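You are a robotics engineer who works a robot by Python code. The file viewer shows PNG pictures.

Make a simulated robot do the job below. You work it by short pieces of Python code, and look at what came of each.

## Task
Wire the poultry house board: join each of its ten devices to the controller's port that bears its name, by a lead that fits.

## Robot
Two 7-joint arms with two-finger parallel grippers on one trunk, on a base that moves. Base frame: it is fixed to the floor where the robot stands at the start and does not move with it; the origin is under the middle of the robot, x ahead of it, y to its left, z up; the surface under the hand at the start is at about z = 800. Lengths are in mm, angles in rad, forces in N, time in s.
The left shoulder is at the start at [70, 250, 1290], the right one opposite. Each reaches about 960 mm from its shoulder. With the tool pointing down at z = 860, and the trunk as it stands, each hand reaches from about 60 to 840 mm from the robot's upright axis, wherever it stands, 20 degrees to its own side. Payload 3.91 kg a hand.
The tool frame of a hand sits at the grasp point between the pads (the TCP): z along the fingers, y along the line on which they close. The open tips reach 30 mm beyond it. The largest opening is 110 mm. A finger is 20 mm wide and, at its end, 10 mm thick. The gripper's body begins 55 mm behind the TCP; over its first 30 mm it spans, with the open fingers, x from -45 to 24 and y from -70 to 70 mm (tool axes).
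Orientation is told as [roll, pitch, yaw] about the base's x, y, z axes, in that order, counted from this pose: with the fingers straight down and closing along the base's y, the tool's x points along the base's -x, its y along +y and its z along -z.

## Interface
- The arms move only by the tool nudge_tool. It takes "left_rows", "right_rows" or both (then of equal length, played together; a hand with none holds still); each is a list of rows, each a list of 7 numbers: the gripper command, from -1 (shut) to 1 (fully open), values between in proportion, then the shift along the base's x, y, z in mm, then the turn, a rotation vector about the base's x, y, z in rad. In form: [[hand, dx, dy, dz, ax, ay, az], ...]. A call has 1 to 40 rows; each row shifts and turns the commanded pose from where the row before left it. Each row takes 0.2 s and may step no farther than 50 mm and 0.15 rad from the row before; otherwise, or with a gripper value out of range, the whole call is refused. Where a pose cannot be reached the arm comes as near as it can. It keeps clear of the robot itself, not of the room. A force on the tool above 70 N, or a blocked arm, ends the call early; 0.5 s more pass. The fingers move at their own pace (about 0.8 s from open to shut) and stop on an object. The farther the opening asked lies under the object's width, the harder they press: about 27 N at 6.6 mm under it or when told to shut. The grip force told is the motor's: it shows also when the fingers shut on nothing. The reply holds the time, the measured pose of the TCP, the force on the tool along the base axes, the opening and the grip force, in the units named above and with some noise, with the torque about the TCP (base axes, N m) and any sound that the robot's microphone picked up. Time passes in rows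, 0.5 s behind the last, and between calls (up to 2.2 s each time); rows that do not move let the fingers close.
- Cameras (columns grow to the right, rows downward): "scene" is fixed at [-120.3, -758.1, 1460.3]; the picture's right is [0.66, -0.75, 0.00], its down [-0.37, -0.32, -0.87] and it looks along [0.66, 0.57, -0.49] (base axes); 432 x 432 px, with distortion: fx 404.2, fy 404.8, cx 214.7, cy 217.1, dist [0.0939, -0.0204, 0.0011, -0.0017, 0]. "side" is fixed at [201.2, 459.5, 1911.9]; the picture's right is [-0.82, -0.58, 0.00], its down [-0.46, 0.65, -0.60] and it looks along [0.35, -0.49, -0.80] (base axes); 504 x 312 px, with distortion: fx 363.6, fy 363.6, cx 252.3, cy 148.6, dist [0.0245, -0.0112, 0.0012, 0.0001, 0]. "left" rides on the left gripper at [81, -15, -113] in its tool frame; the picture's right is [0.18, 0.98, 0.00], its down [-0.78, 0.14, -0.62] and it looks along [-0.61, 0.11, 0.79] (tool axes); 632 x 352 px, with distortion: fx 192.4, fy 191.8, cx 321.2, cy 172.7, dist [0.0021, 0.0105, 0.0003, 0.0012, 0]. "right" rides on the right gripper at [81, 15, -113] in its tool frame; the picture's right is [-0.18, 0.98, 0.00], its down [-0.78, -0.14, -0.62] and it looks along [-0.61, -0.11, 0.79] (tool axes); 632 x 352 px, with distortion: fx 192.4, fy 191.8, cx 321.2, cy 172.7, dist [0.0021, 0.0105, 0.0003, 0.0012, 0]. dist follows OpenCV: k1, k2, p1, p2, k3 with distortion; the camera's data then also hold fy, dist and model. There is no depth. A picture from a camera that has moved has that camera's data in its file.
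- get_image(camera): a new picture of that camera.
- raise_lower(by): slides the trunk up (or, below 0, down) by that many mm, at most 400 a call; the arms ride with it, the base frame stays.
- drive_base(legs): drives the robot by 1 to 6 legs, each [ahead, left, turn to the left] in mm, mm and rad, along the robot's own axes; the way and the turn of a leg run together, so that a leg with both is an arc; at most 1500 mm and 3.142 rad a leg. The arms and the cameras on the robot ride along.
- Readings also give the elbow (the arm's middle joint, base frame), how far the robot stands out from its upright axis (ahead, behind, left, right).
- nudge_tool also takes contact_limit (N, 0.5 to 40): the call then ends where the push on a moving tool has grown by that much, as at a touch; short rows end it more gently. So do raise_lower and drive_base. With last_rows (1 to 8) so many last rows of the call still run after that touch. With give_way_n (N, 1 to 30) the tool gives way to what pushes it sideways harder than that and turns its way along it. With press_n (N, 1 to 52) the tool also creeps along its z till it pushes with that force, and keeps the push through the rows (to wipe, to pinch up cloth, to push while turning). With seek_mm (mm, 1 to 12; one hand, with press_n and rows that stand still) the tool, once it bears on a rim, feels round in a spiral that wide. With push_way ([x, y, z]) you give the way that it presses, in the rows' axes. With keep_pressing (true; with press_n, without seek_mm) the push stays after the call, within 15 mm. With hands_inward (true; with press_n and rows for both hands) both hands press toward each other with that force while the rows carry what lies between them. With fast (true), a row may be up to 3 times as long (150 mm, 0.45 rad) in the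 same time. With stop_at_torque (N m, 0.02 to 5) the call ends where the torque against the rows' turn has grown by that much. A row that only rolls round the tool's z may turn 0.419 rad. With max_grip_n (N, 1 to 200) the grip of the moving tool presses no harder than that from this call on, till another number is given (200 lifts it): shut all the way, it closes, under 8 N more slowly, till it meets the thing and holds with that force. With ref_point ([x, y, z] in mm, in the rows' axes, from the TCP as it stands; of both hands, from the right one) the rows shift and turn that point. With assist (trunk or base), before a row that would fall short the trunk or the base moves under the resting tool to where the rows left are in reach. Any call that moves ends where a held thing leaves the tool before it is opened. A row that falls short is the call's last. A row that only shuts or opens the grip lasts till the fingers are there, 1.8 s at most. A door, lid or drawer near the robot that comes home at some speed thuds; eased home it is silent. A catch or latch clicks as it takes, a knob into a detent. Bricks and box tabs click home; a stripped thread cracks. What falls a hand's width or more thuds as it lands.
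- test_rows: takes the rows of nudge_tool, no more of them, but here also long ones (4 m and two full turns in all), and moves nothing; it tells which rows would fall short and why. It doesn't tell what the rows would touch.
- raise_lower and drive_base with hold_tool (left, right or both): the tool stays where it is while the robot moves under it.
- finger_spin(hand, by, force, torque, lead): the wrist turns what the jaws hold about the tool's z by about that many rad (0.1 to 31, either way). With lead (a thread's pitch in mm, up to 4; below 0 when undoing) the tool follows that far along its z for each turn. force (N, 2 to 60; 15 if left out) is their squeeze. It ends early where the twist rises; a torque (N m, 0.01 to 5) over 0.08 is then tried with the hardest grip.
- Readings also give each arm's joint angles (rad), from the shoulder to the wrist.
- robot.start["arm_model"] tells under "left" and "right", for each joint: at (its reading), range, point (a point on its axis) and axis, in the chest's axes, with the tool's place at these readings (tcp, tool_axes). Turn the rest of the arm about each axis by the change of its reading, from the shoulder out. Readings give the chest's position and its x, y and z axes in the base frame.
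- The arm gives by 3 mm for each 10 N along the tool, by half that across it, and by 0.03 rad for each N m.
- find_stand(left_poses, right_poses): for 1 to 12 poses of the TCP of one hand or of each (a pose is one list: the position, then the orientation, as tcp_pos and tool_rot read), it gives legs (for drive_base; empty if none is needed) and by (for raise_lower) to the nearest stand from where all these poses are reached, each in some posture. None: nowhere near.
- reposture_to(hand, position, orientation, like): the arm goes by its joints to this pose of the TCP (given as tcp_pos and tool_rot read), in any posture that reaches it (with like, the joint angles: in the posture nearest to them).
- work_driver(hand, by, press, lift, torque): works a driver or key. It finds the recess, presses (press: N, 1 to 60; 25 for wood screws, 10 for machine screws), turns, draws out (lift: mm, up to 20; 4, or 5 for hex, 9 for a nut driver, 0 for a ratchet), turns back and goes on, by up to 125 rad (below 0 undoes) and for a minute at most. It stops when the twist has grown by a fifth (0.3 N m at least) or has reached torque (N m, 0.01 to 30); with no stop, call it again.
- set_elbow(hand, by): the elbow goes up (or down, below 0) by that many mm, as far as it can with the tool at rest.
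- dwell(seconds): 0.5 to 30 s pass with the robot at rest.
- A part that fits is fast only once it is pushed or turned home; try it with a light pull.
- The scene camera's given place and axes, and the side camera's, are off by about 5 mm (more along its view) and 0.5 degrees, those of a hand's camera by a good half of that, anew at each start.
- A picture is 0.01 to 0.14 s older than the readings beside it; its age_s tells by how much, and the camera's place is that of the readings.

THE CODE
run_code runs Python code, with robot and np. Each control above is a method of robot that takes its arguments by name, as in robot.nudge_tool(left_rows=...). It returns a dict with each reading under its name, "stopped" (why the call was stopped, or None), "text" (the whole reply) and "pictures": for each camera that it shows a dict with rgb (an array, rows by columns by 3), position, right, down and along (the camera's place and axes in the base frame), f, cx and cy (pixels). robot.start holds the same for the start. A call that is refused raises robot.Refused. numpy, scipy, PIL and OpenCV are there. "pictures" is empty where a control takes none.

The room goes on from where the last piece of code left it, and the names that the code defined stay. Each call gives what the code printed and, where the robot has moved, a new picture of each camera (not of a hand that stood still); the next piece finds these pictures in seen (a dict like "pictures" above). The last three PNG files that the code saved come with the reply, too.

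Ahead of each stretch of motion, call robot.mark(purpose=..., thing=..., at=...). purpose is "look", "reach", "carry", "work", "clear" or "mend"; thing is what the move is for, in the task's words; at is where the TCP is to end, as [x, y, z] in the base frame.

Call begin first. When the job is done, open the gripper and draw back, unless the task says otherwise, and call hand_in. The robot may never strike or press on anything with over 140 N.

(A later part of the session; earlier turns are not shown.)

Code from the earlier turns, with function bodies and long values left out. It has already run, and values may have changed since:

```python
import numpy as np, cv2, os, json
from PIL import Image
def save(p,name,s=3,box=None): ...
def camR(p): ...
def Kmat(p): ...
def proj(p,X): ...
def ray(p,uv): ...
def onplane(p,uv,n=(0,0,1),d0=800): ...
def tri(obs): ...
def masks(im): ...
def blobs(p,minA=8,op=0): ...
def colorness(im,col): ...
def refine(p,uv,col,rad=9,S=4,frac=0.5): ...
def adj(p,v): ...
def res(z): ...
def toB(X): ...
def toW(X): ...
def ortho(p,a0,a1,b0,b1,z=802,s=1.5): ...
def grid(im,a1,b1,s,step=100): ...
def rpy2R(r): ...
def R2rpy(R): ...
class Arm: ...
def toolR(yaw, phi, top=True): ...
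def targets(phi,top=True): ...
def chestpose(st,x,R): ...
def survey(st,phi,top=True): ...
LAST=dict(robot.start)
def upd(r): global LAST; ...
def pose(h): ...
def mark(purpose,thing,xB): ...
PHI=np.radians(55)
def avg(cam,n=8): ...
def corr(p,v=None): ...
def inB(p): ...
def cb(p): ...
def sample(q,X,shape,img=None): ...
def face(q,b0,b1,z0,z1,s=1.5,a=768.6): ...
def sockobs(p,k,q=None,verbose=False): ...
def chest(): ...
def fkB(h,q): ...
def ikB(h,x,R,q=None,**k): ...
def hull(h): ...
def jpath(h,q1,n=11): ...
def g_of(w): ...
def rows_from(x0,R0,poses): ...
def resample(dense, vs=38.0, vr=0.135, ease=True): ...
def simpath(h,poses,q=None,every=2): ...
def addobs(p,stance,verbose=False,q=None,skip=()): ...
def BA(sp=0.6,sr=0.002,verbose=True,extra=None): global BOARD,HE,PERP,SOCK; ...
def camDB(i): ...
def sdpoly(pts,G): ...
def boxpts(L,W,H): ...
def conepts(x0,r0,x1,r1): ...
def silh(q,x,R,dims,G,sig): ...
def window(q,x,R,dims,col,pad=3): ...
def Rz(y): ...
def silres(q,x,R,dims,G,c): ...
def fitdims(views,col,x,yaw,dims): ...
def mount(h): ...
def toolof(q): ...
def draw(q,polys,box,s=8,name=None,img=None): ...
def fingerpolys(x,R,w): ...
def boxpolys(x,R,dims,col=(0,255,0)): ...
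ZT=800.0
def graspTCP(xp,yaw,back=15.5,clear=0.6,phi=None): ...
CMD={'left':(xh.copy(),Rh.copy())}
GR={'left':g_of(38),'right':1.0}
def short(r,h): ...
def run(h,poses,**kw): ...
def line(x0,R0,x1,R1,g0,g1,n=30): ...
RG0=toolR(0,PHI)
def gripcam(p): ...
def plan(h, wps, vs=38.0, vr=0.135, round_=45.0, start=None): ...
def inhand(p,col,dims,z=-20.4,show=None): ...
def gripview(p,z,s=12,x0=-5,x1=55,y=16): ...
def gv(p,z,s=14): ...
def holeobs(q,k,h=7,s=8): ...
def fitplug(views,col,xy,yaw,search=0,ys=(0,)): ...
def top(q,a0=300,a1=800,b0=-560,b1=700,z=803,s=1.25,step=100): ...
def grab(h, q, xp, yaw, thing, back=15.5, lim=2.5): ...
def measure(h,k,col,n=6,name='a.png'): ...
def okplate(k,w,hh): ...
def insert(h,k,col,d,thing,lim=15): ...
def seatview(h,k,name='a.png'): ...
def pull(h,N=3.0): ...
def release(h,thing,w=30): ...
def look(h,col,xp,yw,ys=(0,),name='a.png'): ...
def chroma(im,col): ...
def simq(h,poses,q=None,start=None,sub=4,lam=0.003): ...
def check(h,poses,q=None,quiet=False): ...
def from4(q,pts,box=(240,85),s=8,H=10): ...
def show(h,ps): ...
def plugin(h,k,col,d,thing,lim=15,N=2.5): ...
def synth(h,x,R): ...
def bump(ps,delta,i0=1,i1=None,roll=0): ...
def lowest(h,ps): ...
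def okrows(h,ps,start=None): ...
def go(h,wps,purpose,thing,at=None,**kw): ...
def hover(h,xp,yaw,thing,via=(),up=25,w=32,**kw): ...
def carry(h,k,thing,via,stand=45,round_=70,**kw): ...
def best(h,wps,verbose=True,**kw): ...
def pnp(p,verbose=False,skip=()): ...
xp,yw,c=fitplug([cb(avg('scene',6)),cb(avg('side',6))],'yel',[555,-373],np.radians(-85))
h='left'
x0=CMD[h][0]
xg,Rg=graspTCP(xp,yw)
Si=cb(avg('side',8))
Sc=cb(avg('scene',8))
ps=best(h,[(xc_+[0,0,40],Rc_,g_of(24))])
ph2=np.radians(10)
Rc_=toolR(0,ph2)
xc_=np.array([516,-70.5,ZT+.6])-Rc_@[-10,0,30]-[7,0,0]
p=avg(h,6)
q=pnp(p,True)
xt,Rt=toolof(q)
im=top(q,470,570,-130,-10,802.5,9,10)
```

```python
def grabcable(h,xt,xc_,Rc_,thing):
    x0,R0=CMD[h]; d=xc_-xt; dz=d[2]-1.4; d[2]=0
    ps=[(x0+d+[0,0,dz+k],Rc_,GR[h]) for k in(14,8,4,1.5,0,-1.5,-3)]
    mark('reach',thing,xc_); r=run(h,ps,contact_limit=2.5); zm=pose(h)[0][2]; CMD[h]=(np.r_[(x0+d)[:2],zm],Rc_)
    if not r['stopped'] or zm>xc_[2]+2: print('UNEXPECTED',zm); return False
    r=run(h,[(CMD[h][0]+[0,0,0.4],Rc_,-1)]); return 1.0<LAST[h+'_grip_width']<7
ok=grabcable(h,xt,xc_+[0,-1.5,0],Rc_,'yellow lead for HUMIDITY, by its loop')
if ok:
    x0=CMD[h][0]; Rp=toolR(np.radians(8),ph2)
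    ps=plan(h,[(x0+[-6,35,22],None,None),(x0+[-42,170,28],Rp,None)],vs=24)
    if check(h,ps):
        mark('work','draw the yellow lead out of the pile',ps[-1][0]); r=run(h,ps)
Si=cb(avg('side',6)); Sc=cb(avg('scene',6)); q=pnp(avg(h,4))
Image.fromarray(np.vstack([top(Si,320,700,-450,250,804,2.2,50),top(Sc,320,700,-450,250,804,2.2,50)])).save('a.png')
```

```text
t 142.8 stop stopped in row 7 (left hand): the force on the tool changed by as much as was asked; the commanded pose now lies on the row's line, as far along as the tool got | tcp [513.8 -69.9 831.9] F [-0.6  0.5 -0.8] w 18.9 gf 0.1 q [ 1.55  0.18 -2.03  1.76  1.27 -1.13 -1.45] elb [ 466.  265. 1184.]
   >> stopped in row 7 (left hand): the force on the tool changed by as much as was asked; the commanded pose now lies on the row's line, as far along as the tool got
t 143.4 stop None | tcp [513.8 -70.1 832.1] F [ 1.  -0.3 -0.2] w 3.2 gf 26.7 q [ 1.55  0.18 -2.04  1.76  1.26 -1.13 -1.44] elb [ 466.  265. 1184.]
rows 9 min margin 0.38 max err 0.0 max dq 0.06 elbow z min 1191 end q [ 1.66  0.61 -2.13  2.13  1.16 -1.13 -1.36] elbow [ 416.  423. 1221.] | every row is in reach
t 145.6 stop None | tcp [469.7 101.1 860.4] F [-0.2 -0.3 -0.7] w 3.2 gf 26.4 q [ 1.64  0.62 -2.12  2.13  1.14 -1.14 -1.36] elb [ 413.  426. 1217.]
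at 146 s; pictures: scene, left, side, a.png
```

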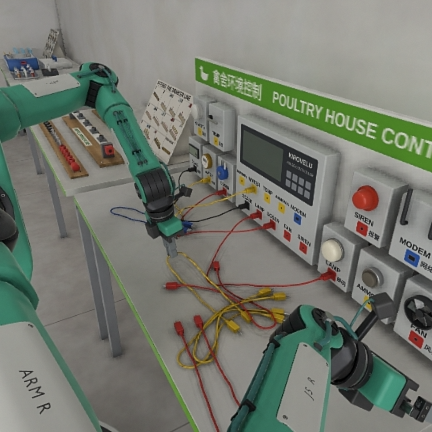

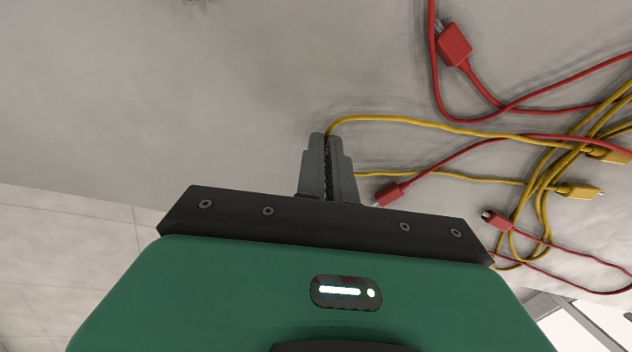

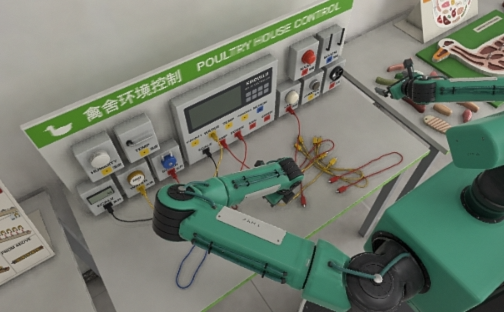

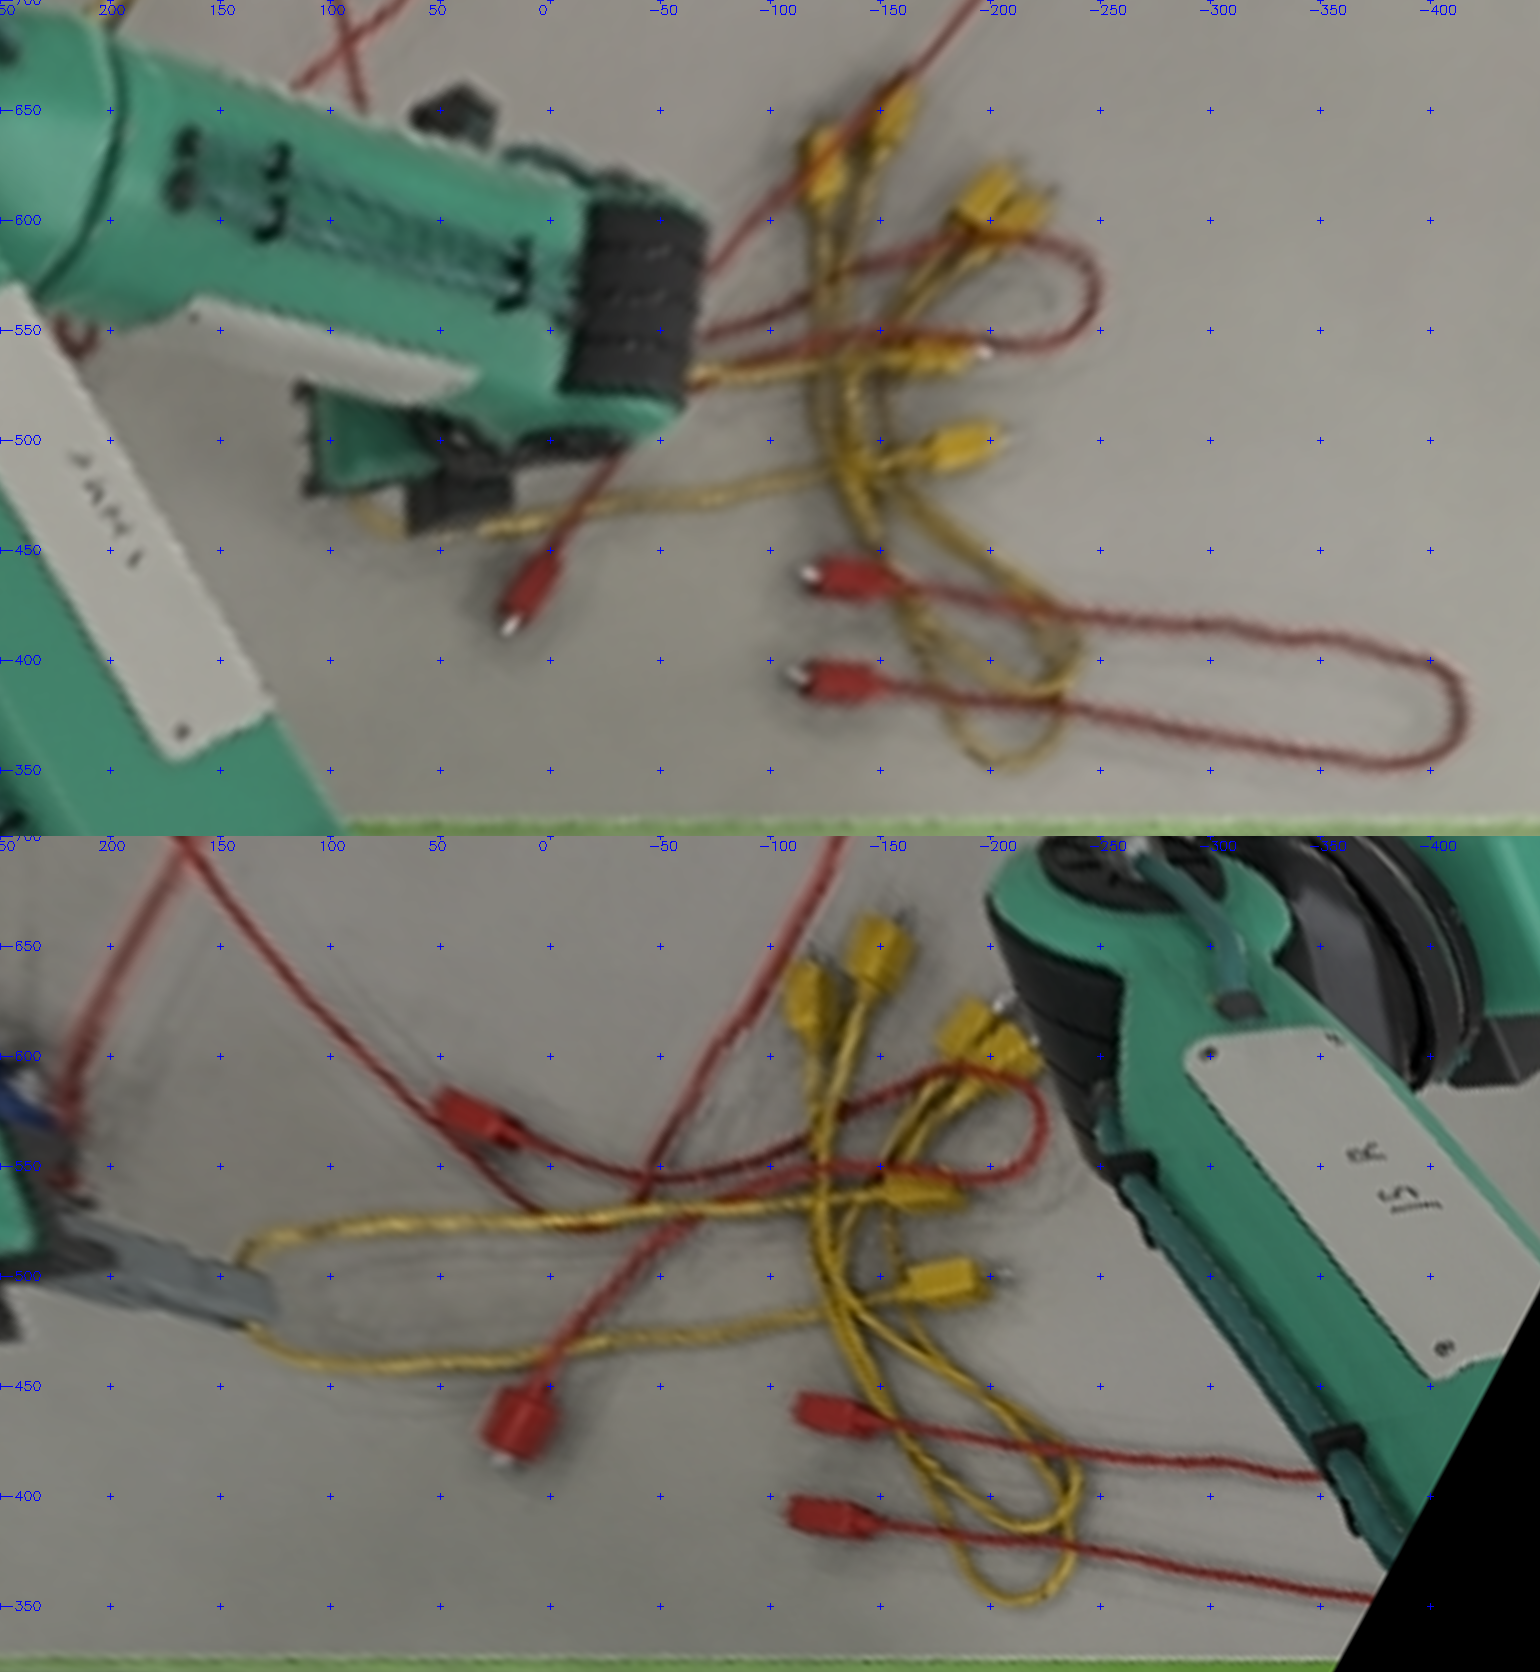

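```python
p=avg('left',12); q=pnp(p); save(p,'a.png',6,(400,20,632,300))
Image.fromarray(top(q,400,640,-230,-30,805,6,20)).save('b.png')
xs0=np.array([511,-100,ZT+1.2]); Rs=toolR(0,np.radians(8)); xpost=xs0-Rs@[-10,0,30]-[10,0,0]; print(xpost)
ps=best('right',[(np.array([520,-200,930.]),None,g_of(20)),(xpost+[0,0,35],Rs,-1)],round_=70); show('right',ps); check('right',ps)
```

```text
[ 506.727 -100.     832.3  ]
[ 570. -511.  952.] [ 1.04  1.38 -1.41  2.11  0.31 -1.09 -2.  ] 0.05 0.0 [ 154. -679. 1162.]
[ 565. -476.  949.] [ 1.06  1.33 -1.4   2.15  0.39 -1.18 -2.01] 0.09 0.0 [ 173. -673. 1154.]
[ 559. -441.  947.] [ 1.08  1.27 -1.4   2.18  0.46 -1.26 -2.01] 0.09 0.0 [ 194. -666. 1145.]
[ 553. -406.  944.] [ 1.09  1.2  -1.39  2.2   0.53 -1.34 -2.  ] 0.08 0.0 [ 217. -656. 1135.]
[ 548. -371.  942.] [ 1.11  1.13 -1.39  2.21  0.59 -1.42 -1.98] 0.08 0.0 [ 242. -643. 1125.]
[ 542. -336.  939.] [ 1.12  1.05 -1.38  2.21  0.66 -1.49 -1.95] 0.08 0.0 [ 268. -627. 1115.]
[ 536. -301.  937.] [ 1.13  0.97 -1.38  2.21  0.72 -1.55 -1.92] 0.08 0.0 [ 293. -608. 1106.]
[ 531. -266.  935.] [ 1.13  0.88 -1.37  2.19  0.78 -1.61 -1.88] 0.09 0.0 [ 318. -587. 1096.]
[ 525. -231.  931.] [ 1.13  0.8  -1.37  2.16  0.84 -1.65 -1.85] 0.09 0.0 [ 340. -563. 1086.]
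[ 520. -197.  921.] [ 1.12  0.71 -1.37  2.12  0.89 -1.67 -1.82] 0.08 0.0 [ 359. -537. 1074.]
[ 515. -165.  907.] [ 1.11  0.63 -1.37  2.07  0.93 -1.67 -1.79] 0.08 0.0 [ 373. -512. 1061.]
[ 511. -134.  889.] [ 1.08  0.56 -1.38  2.01  0.95 -1.66 -1.78] 0.07 0.0 [ 383. -487. 1046.]
[ 508. -110.  874.] [ 1.06  0.51 -1.38  1.95  0.97 -1.65 -1.78] 0.06 0.0 [ 389. -467. 1035.]
[ 507. -100.  867.] [ 1.05  0.48 -1.38  1.93  0.98 -1.64 -1.78] 0.03 0.0 [ 391. -458. 1030.]
rows 14 min margin 0.30 max err 0.0 max dq 0.09 elbow z min 1030 end q [ 1.05  0.48 -1.38  1.93  0.98 -1.64 -1.78] elbow [ 391. -458. 1030.] | every row is in reach
at 146 s; pictures: scene, side, a.png, b.png
```

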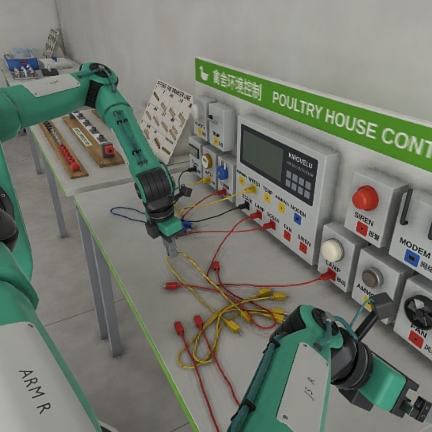

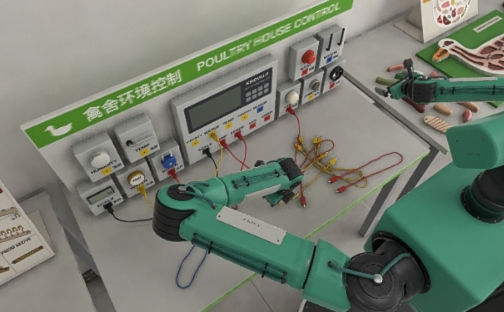

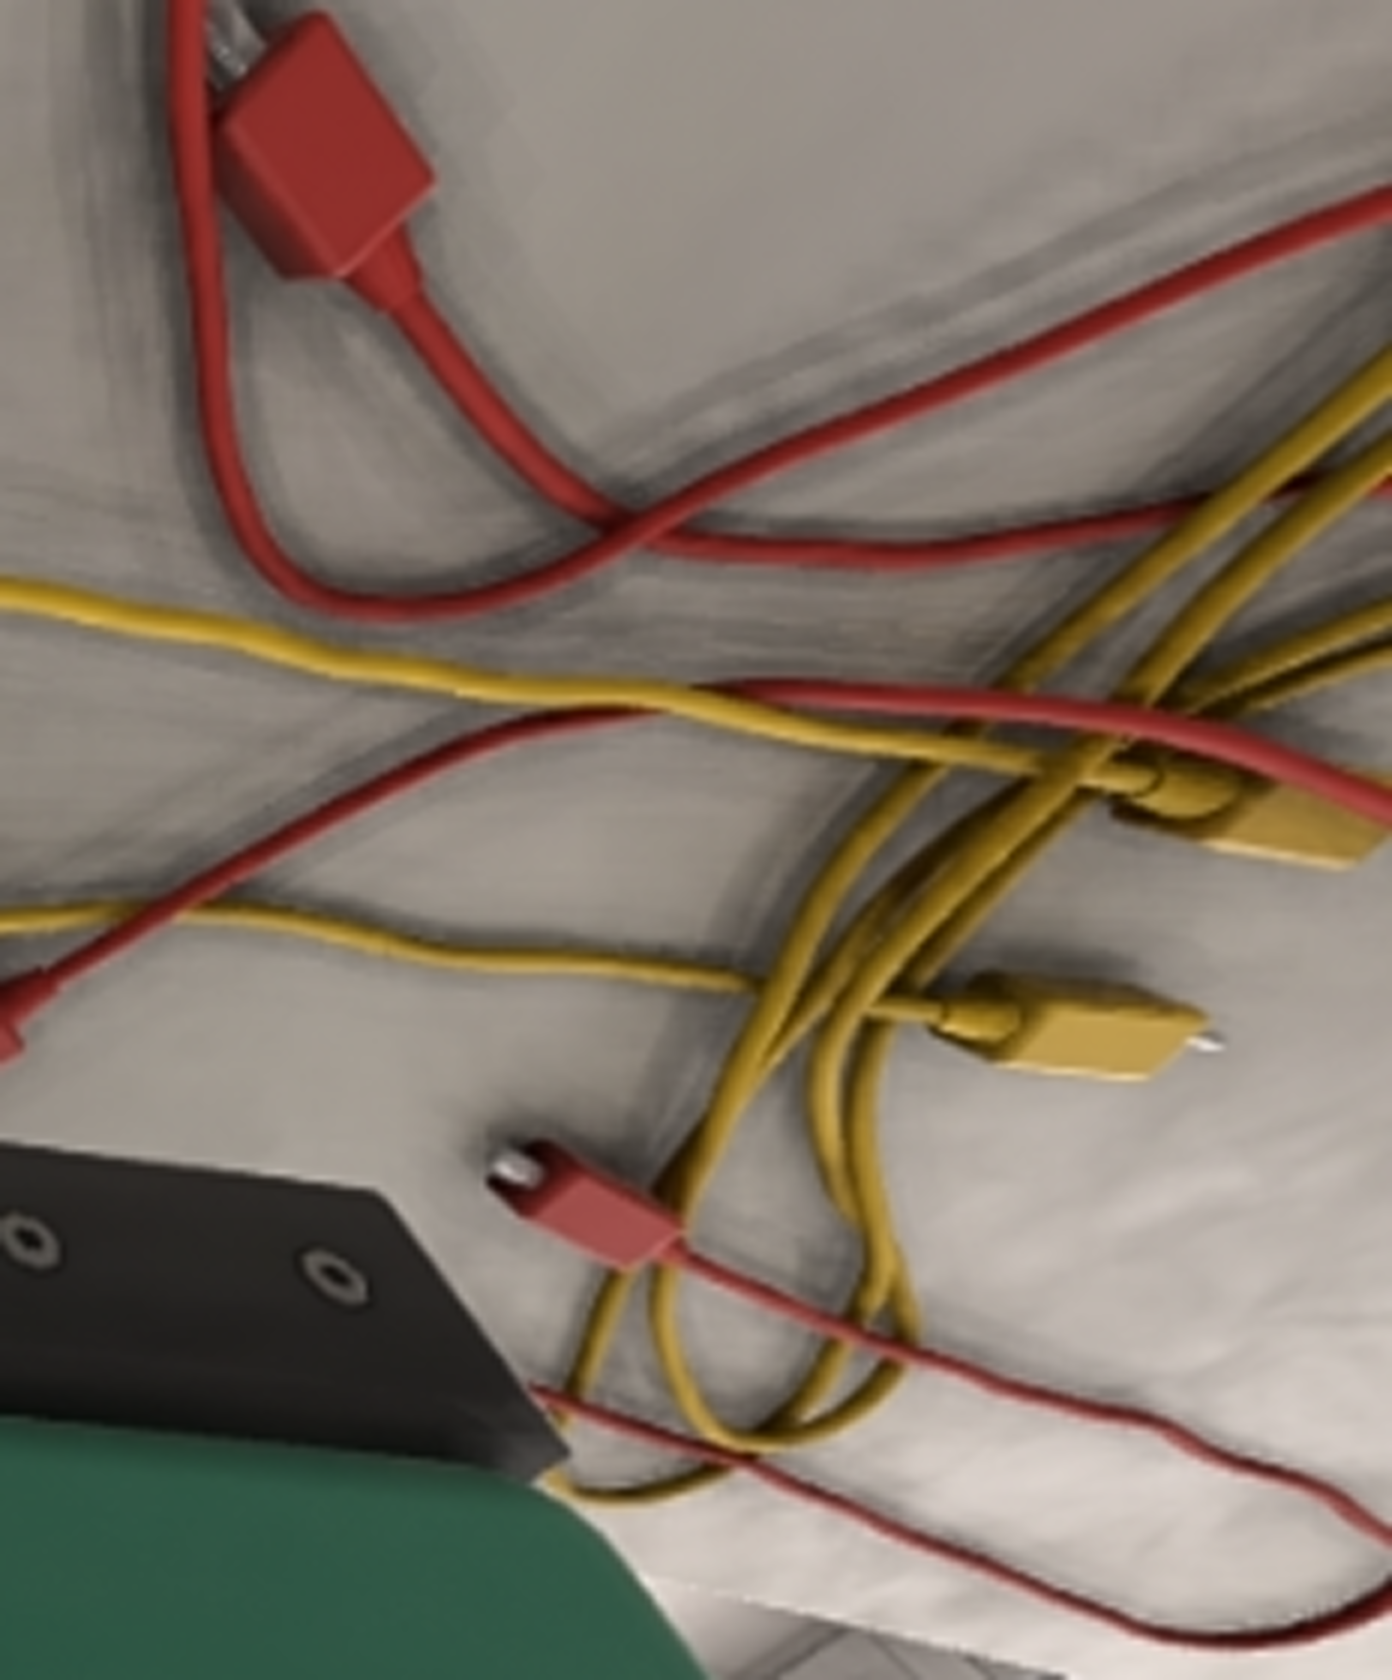

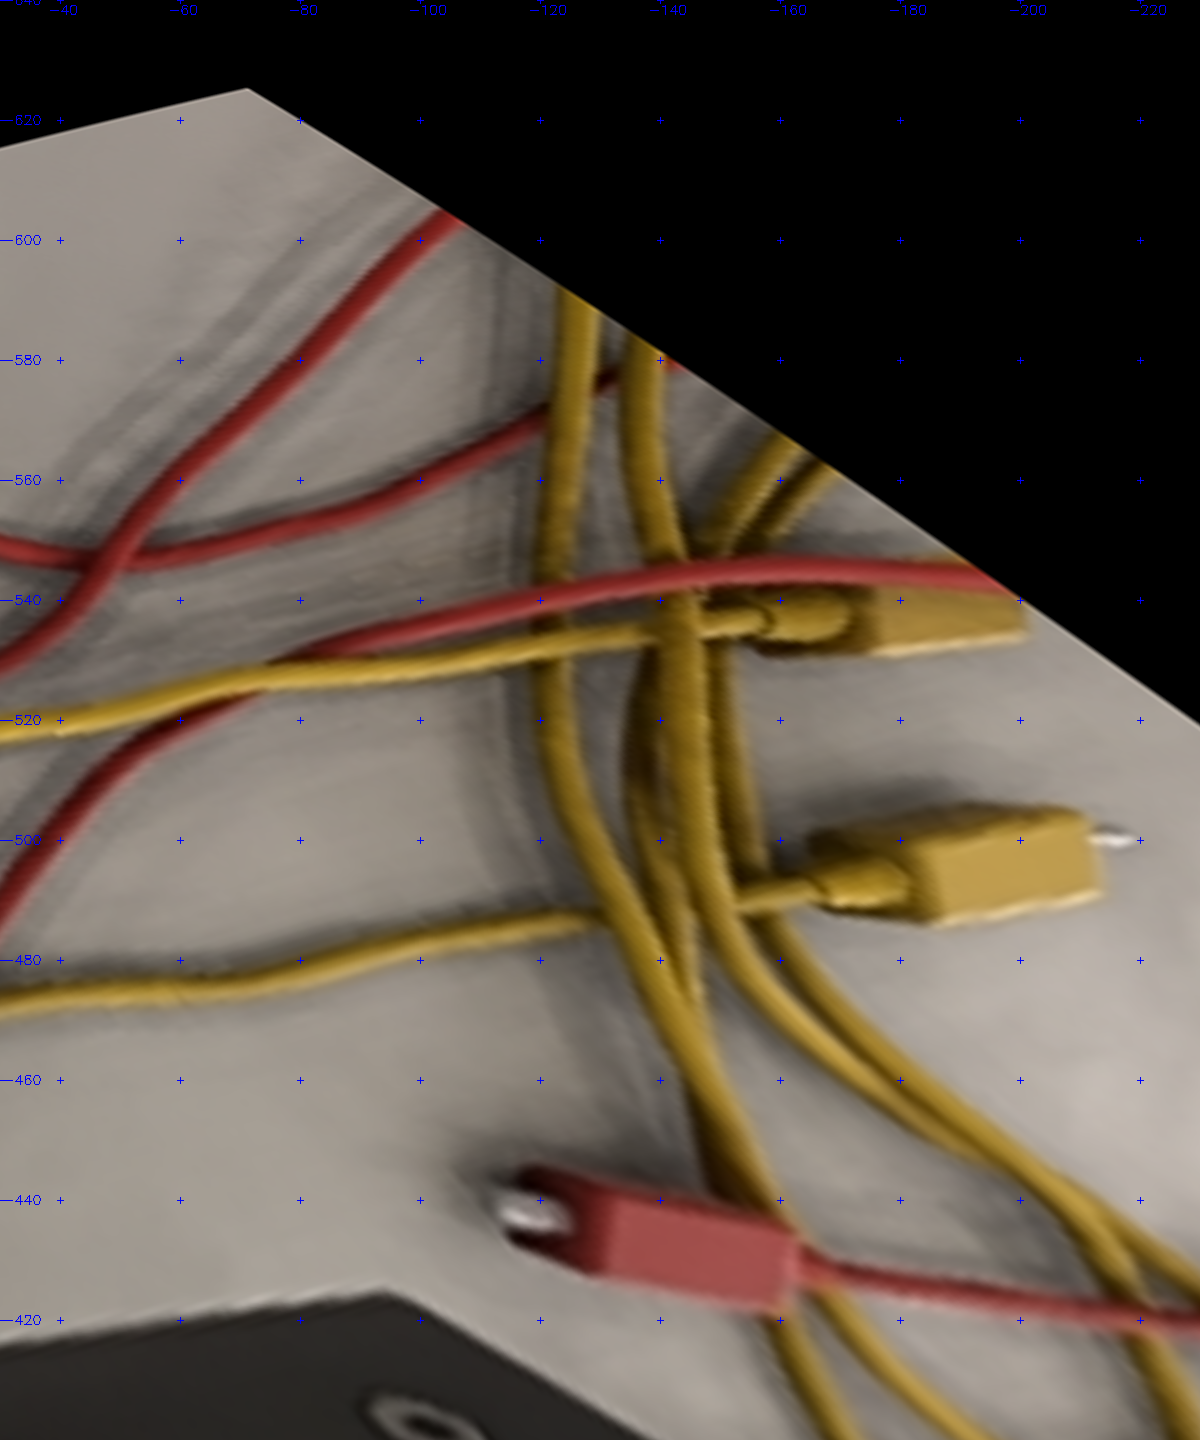

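```python
xs0=np.array([508,-101,ZT+1.0]); xpost=xs0-Rs@[-10,0,30]-[10,0,0]
r=go('right',[(np.array([520,-200,930.]),None,g_of(20)),(xpost+[0,0,30],Rs,-1)],'reach','hold the other leads back',xpost,round_=70)
p=avg('right',8); qr_=pnp(p,True); xt,Rt=toolof(qr_); print(xt,CMD['right'][0])
Image.fromarray(top(qr_,440,680,-260,-20,805,5,20)).save('a.png')
```

```text
rows 14 min margin 0.30 max err 0.0 max dq 0.09 elbow z min 1027 end q [ 1.04  0.48 -1.39  1.93  0.97 -1.63 -1.77] elbow [ 389. -460. 1027.] | every row is in reach
t 149.4 stop None | tcp [ 502.5 -100.9  863.5] F [-0.4 -0.6  0. ] w 0.0 gf 21.3 q [ 1.03  0.48 -1.38  1.94  0.96 -1.65 -1.78] elb [ 382. -458. 1026.]
pnp [] [] [ 0.959  0.994 -0.141  0.    -0.    -0.   ]  cam-reading [ 0.8  0.7 -0.5]
[ 503.303 -100.257  863.029] [ 503.727 -101.     862.1  ]
at 149 s; pictures: scene, right, side, a.png
```

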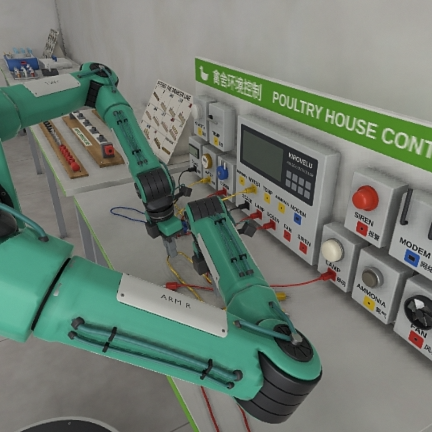

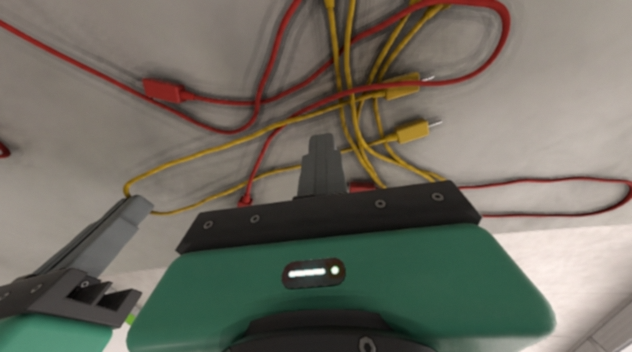

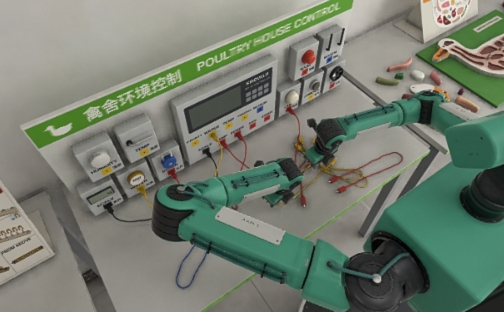

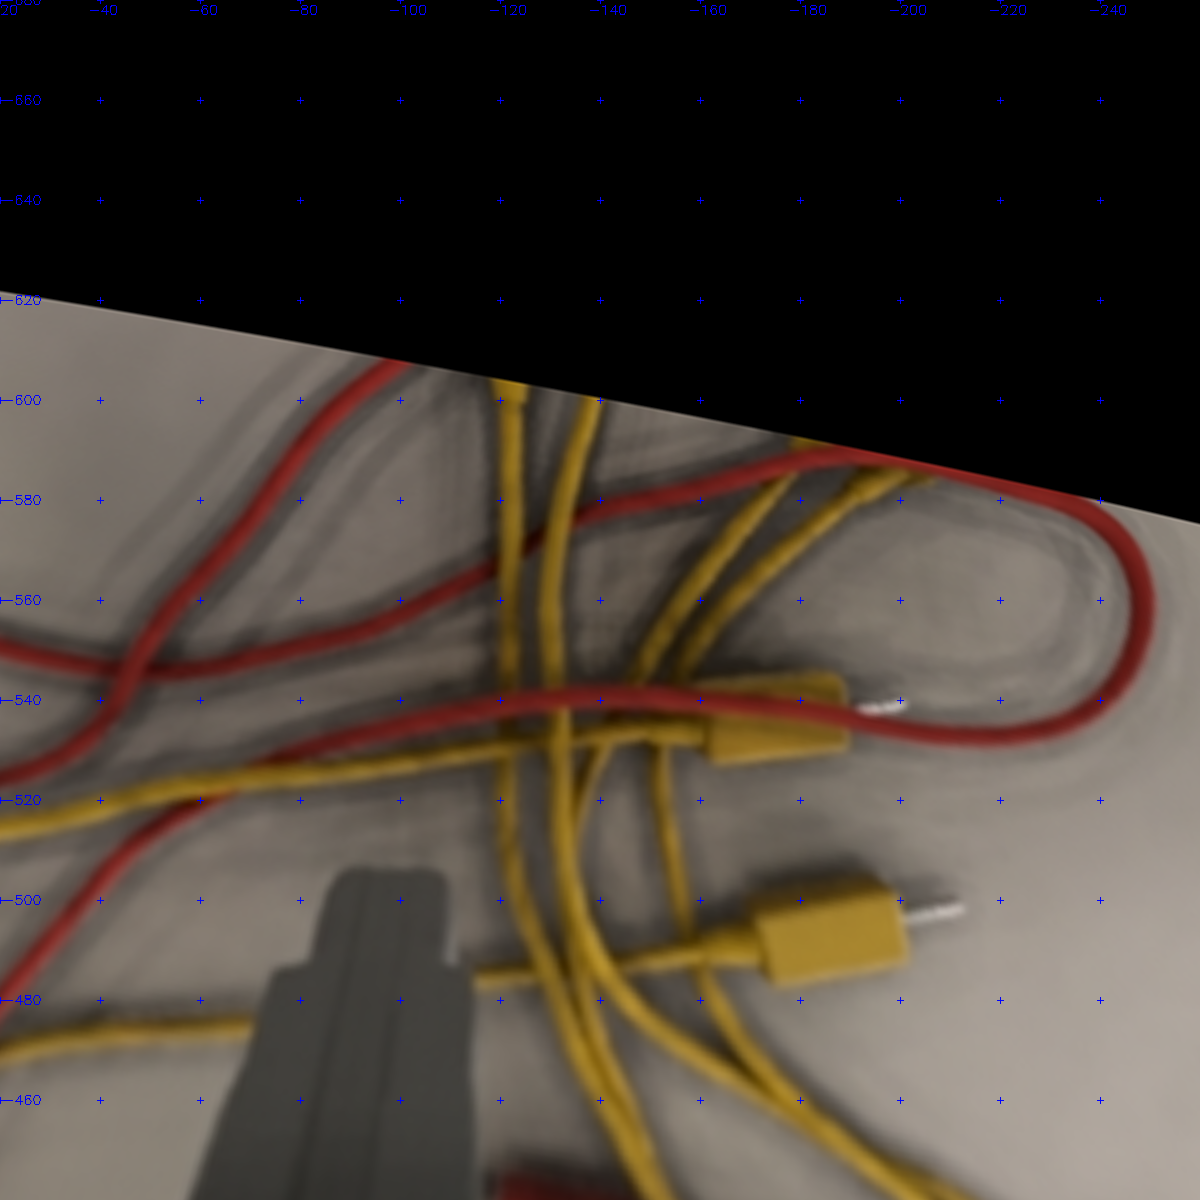

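```python
x0=CMD['right'][0]; ps=[(x0+[-2.5,-1,-k],Rs,-1) for k in(10,20,26,29,31,32.5,34,35.5)]
mark('work','hold the other leads back',xpost); r=run('right',ps,contact_limit=2.5); zt=pose('right')[0][2]; print('touch',zt,'nominal',xpost[2]-1)
CMD['right']=(np.r_[ps[0][0][:2],zt],Rs)
if r['stopped'] and zt<834:
    h='left'; x0,R0=CMD[h]
    ps=[(x0+np.array([-.2,1,0])*k,R0,-1) for k in np.arange(5,111,5)]
    mark('work','draw the yellow lead out of the pile',ps[-1][0]); r=run(h,ps,contact_limit=7); print('right F',toB(LAST['right_force']))
    if r['stopped']: CMD[h]=(pose(h)[0],R0)
p=avg('right',6); qr_=pnp(p); Image.fromarray(top(qr_,400,640,-260,60,805,4.5,20)).save('a.png')
```

```text
t 151.9 stop stopped in row 8 (right hand): the force on the tool changed by as much as was asked; the commanded pose now lies on the row's line, as far along as the tool got | tcp [ 501.6 -100.6  832.9] F [ 0.2 -0.2  0.6] w 0.0 gf 21.0 q [ 1.    0.48 -1.41  1.9   0.92 -1.6  -1.79] elb [ 377. -459. 1010.]
   >> stopped in row 8 (right hand): the force on the tool changed by as much as was asked; the commanded pose now lies on the row's line, as far along as the tool got
touch 832.8999999999999 nominal 831.0997730718477
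t 155.2 stop stopped in row 14 (left hand): the force on the tool changed by as much as was asked; the commanded pose now lies on the row's line, as far along as the tool got | tcp [459.7 159.1 860.6] F [ 0.5 -4.  -1.2] w 3.0 gf 27.2 q [ 1.66  0.79 -2.17  2.2   1.09 -1.1  -1.46] elb [ 370.  482. 1223.]
   >> stopped in row 14 (left hand): the force on the tool changed by as much as was asked; the commanded pose now lies on the row's line, as far along as the tool got
right F [-1.695  4.065  0.1  ]
at 155 s; pictures: scene, right, left, side, a.png
```

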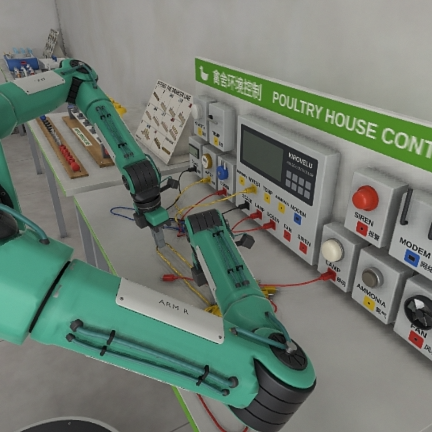

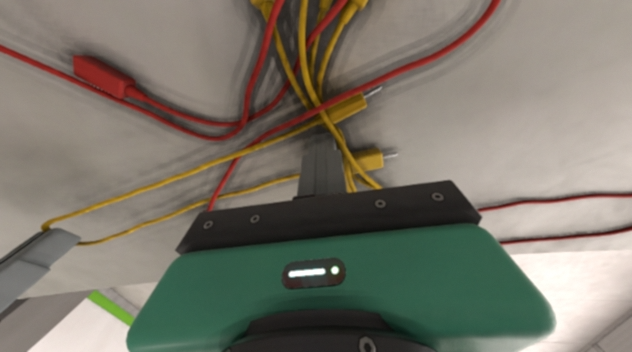

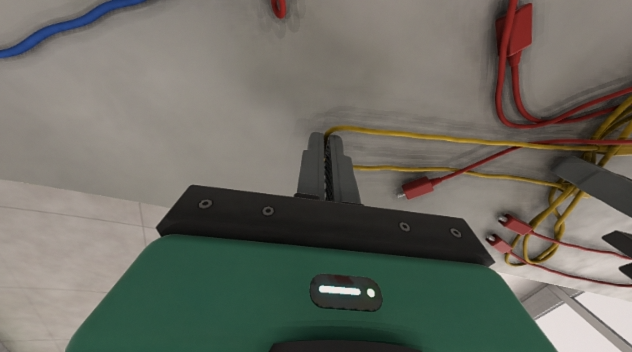

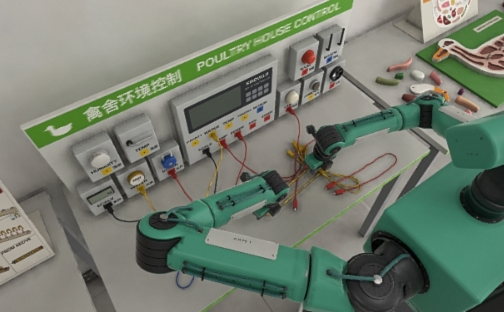

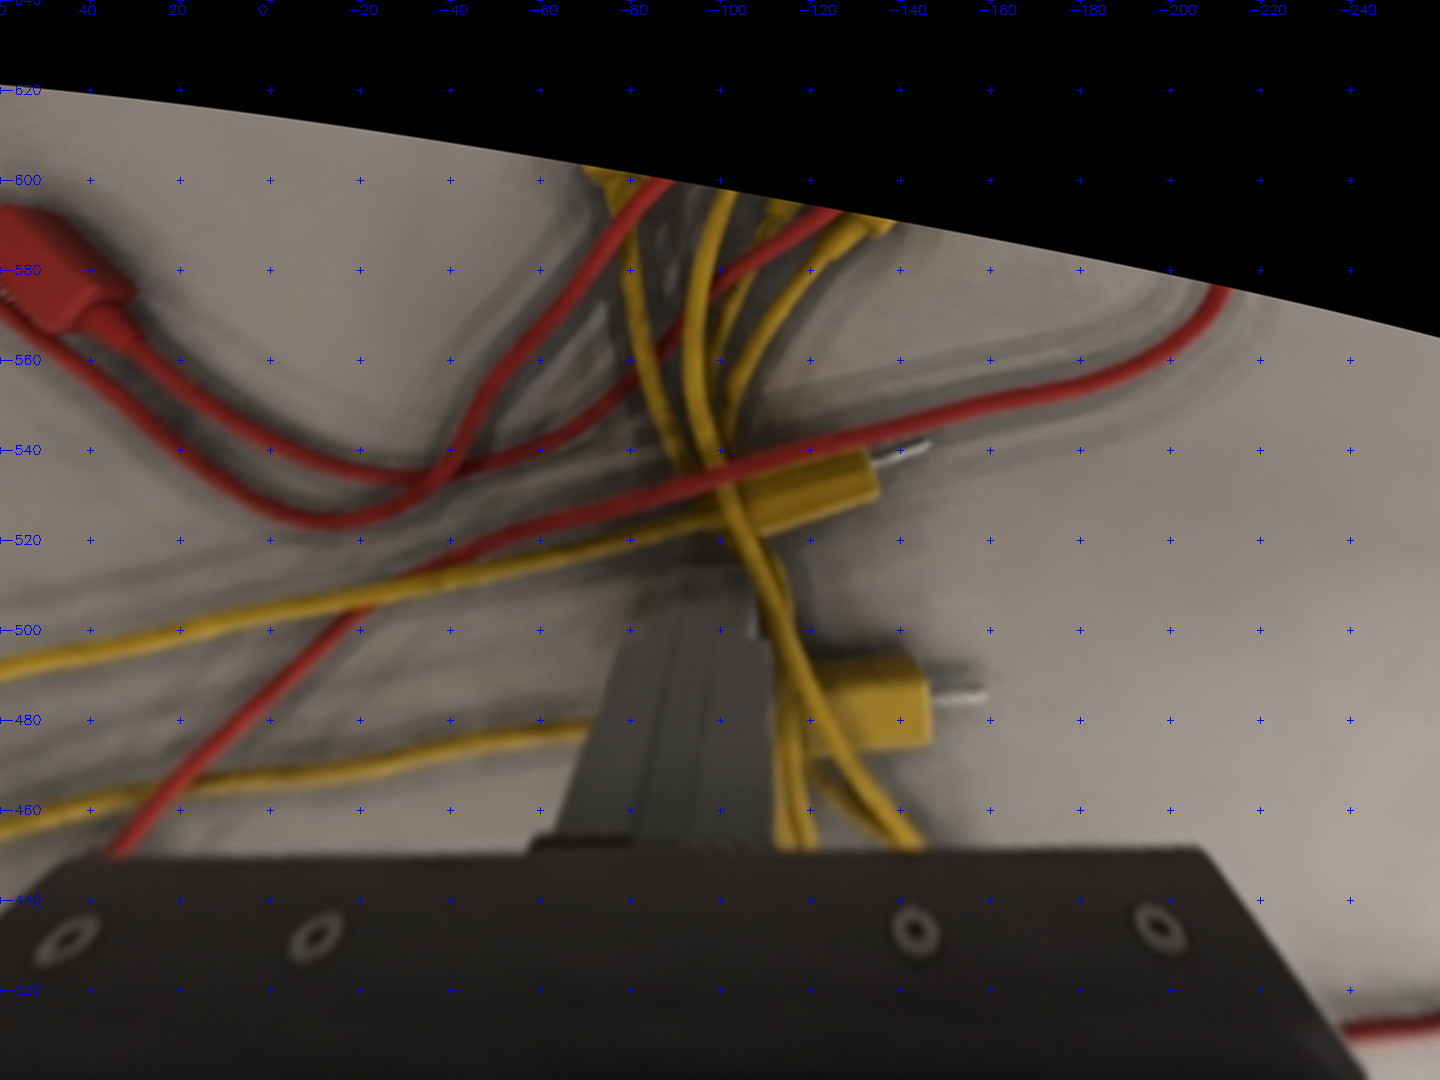

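```python
p=avg('left',16); q=pnp(p); save(p,'a.png',8,(460,50,632,285))
p2=avg('right',16); save(p2,'b.png',8,(230,0,430,200))
Si=avg('side',12); save(Si,'c.png',12,(265,120,375,220))
```

```text
at 155 s; pictures: a.png, b.png, c.png
```

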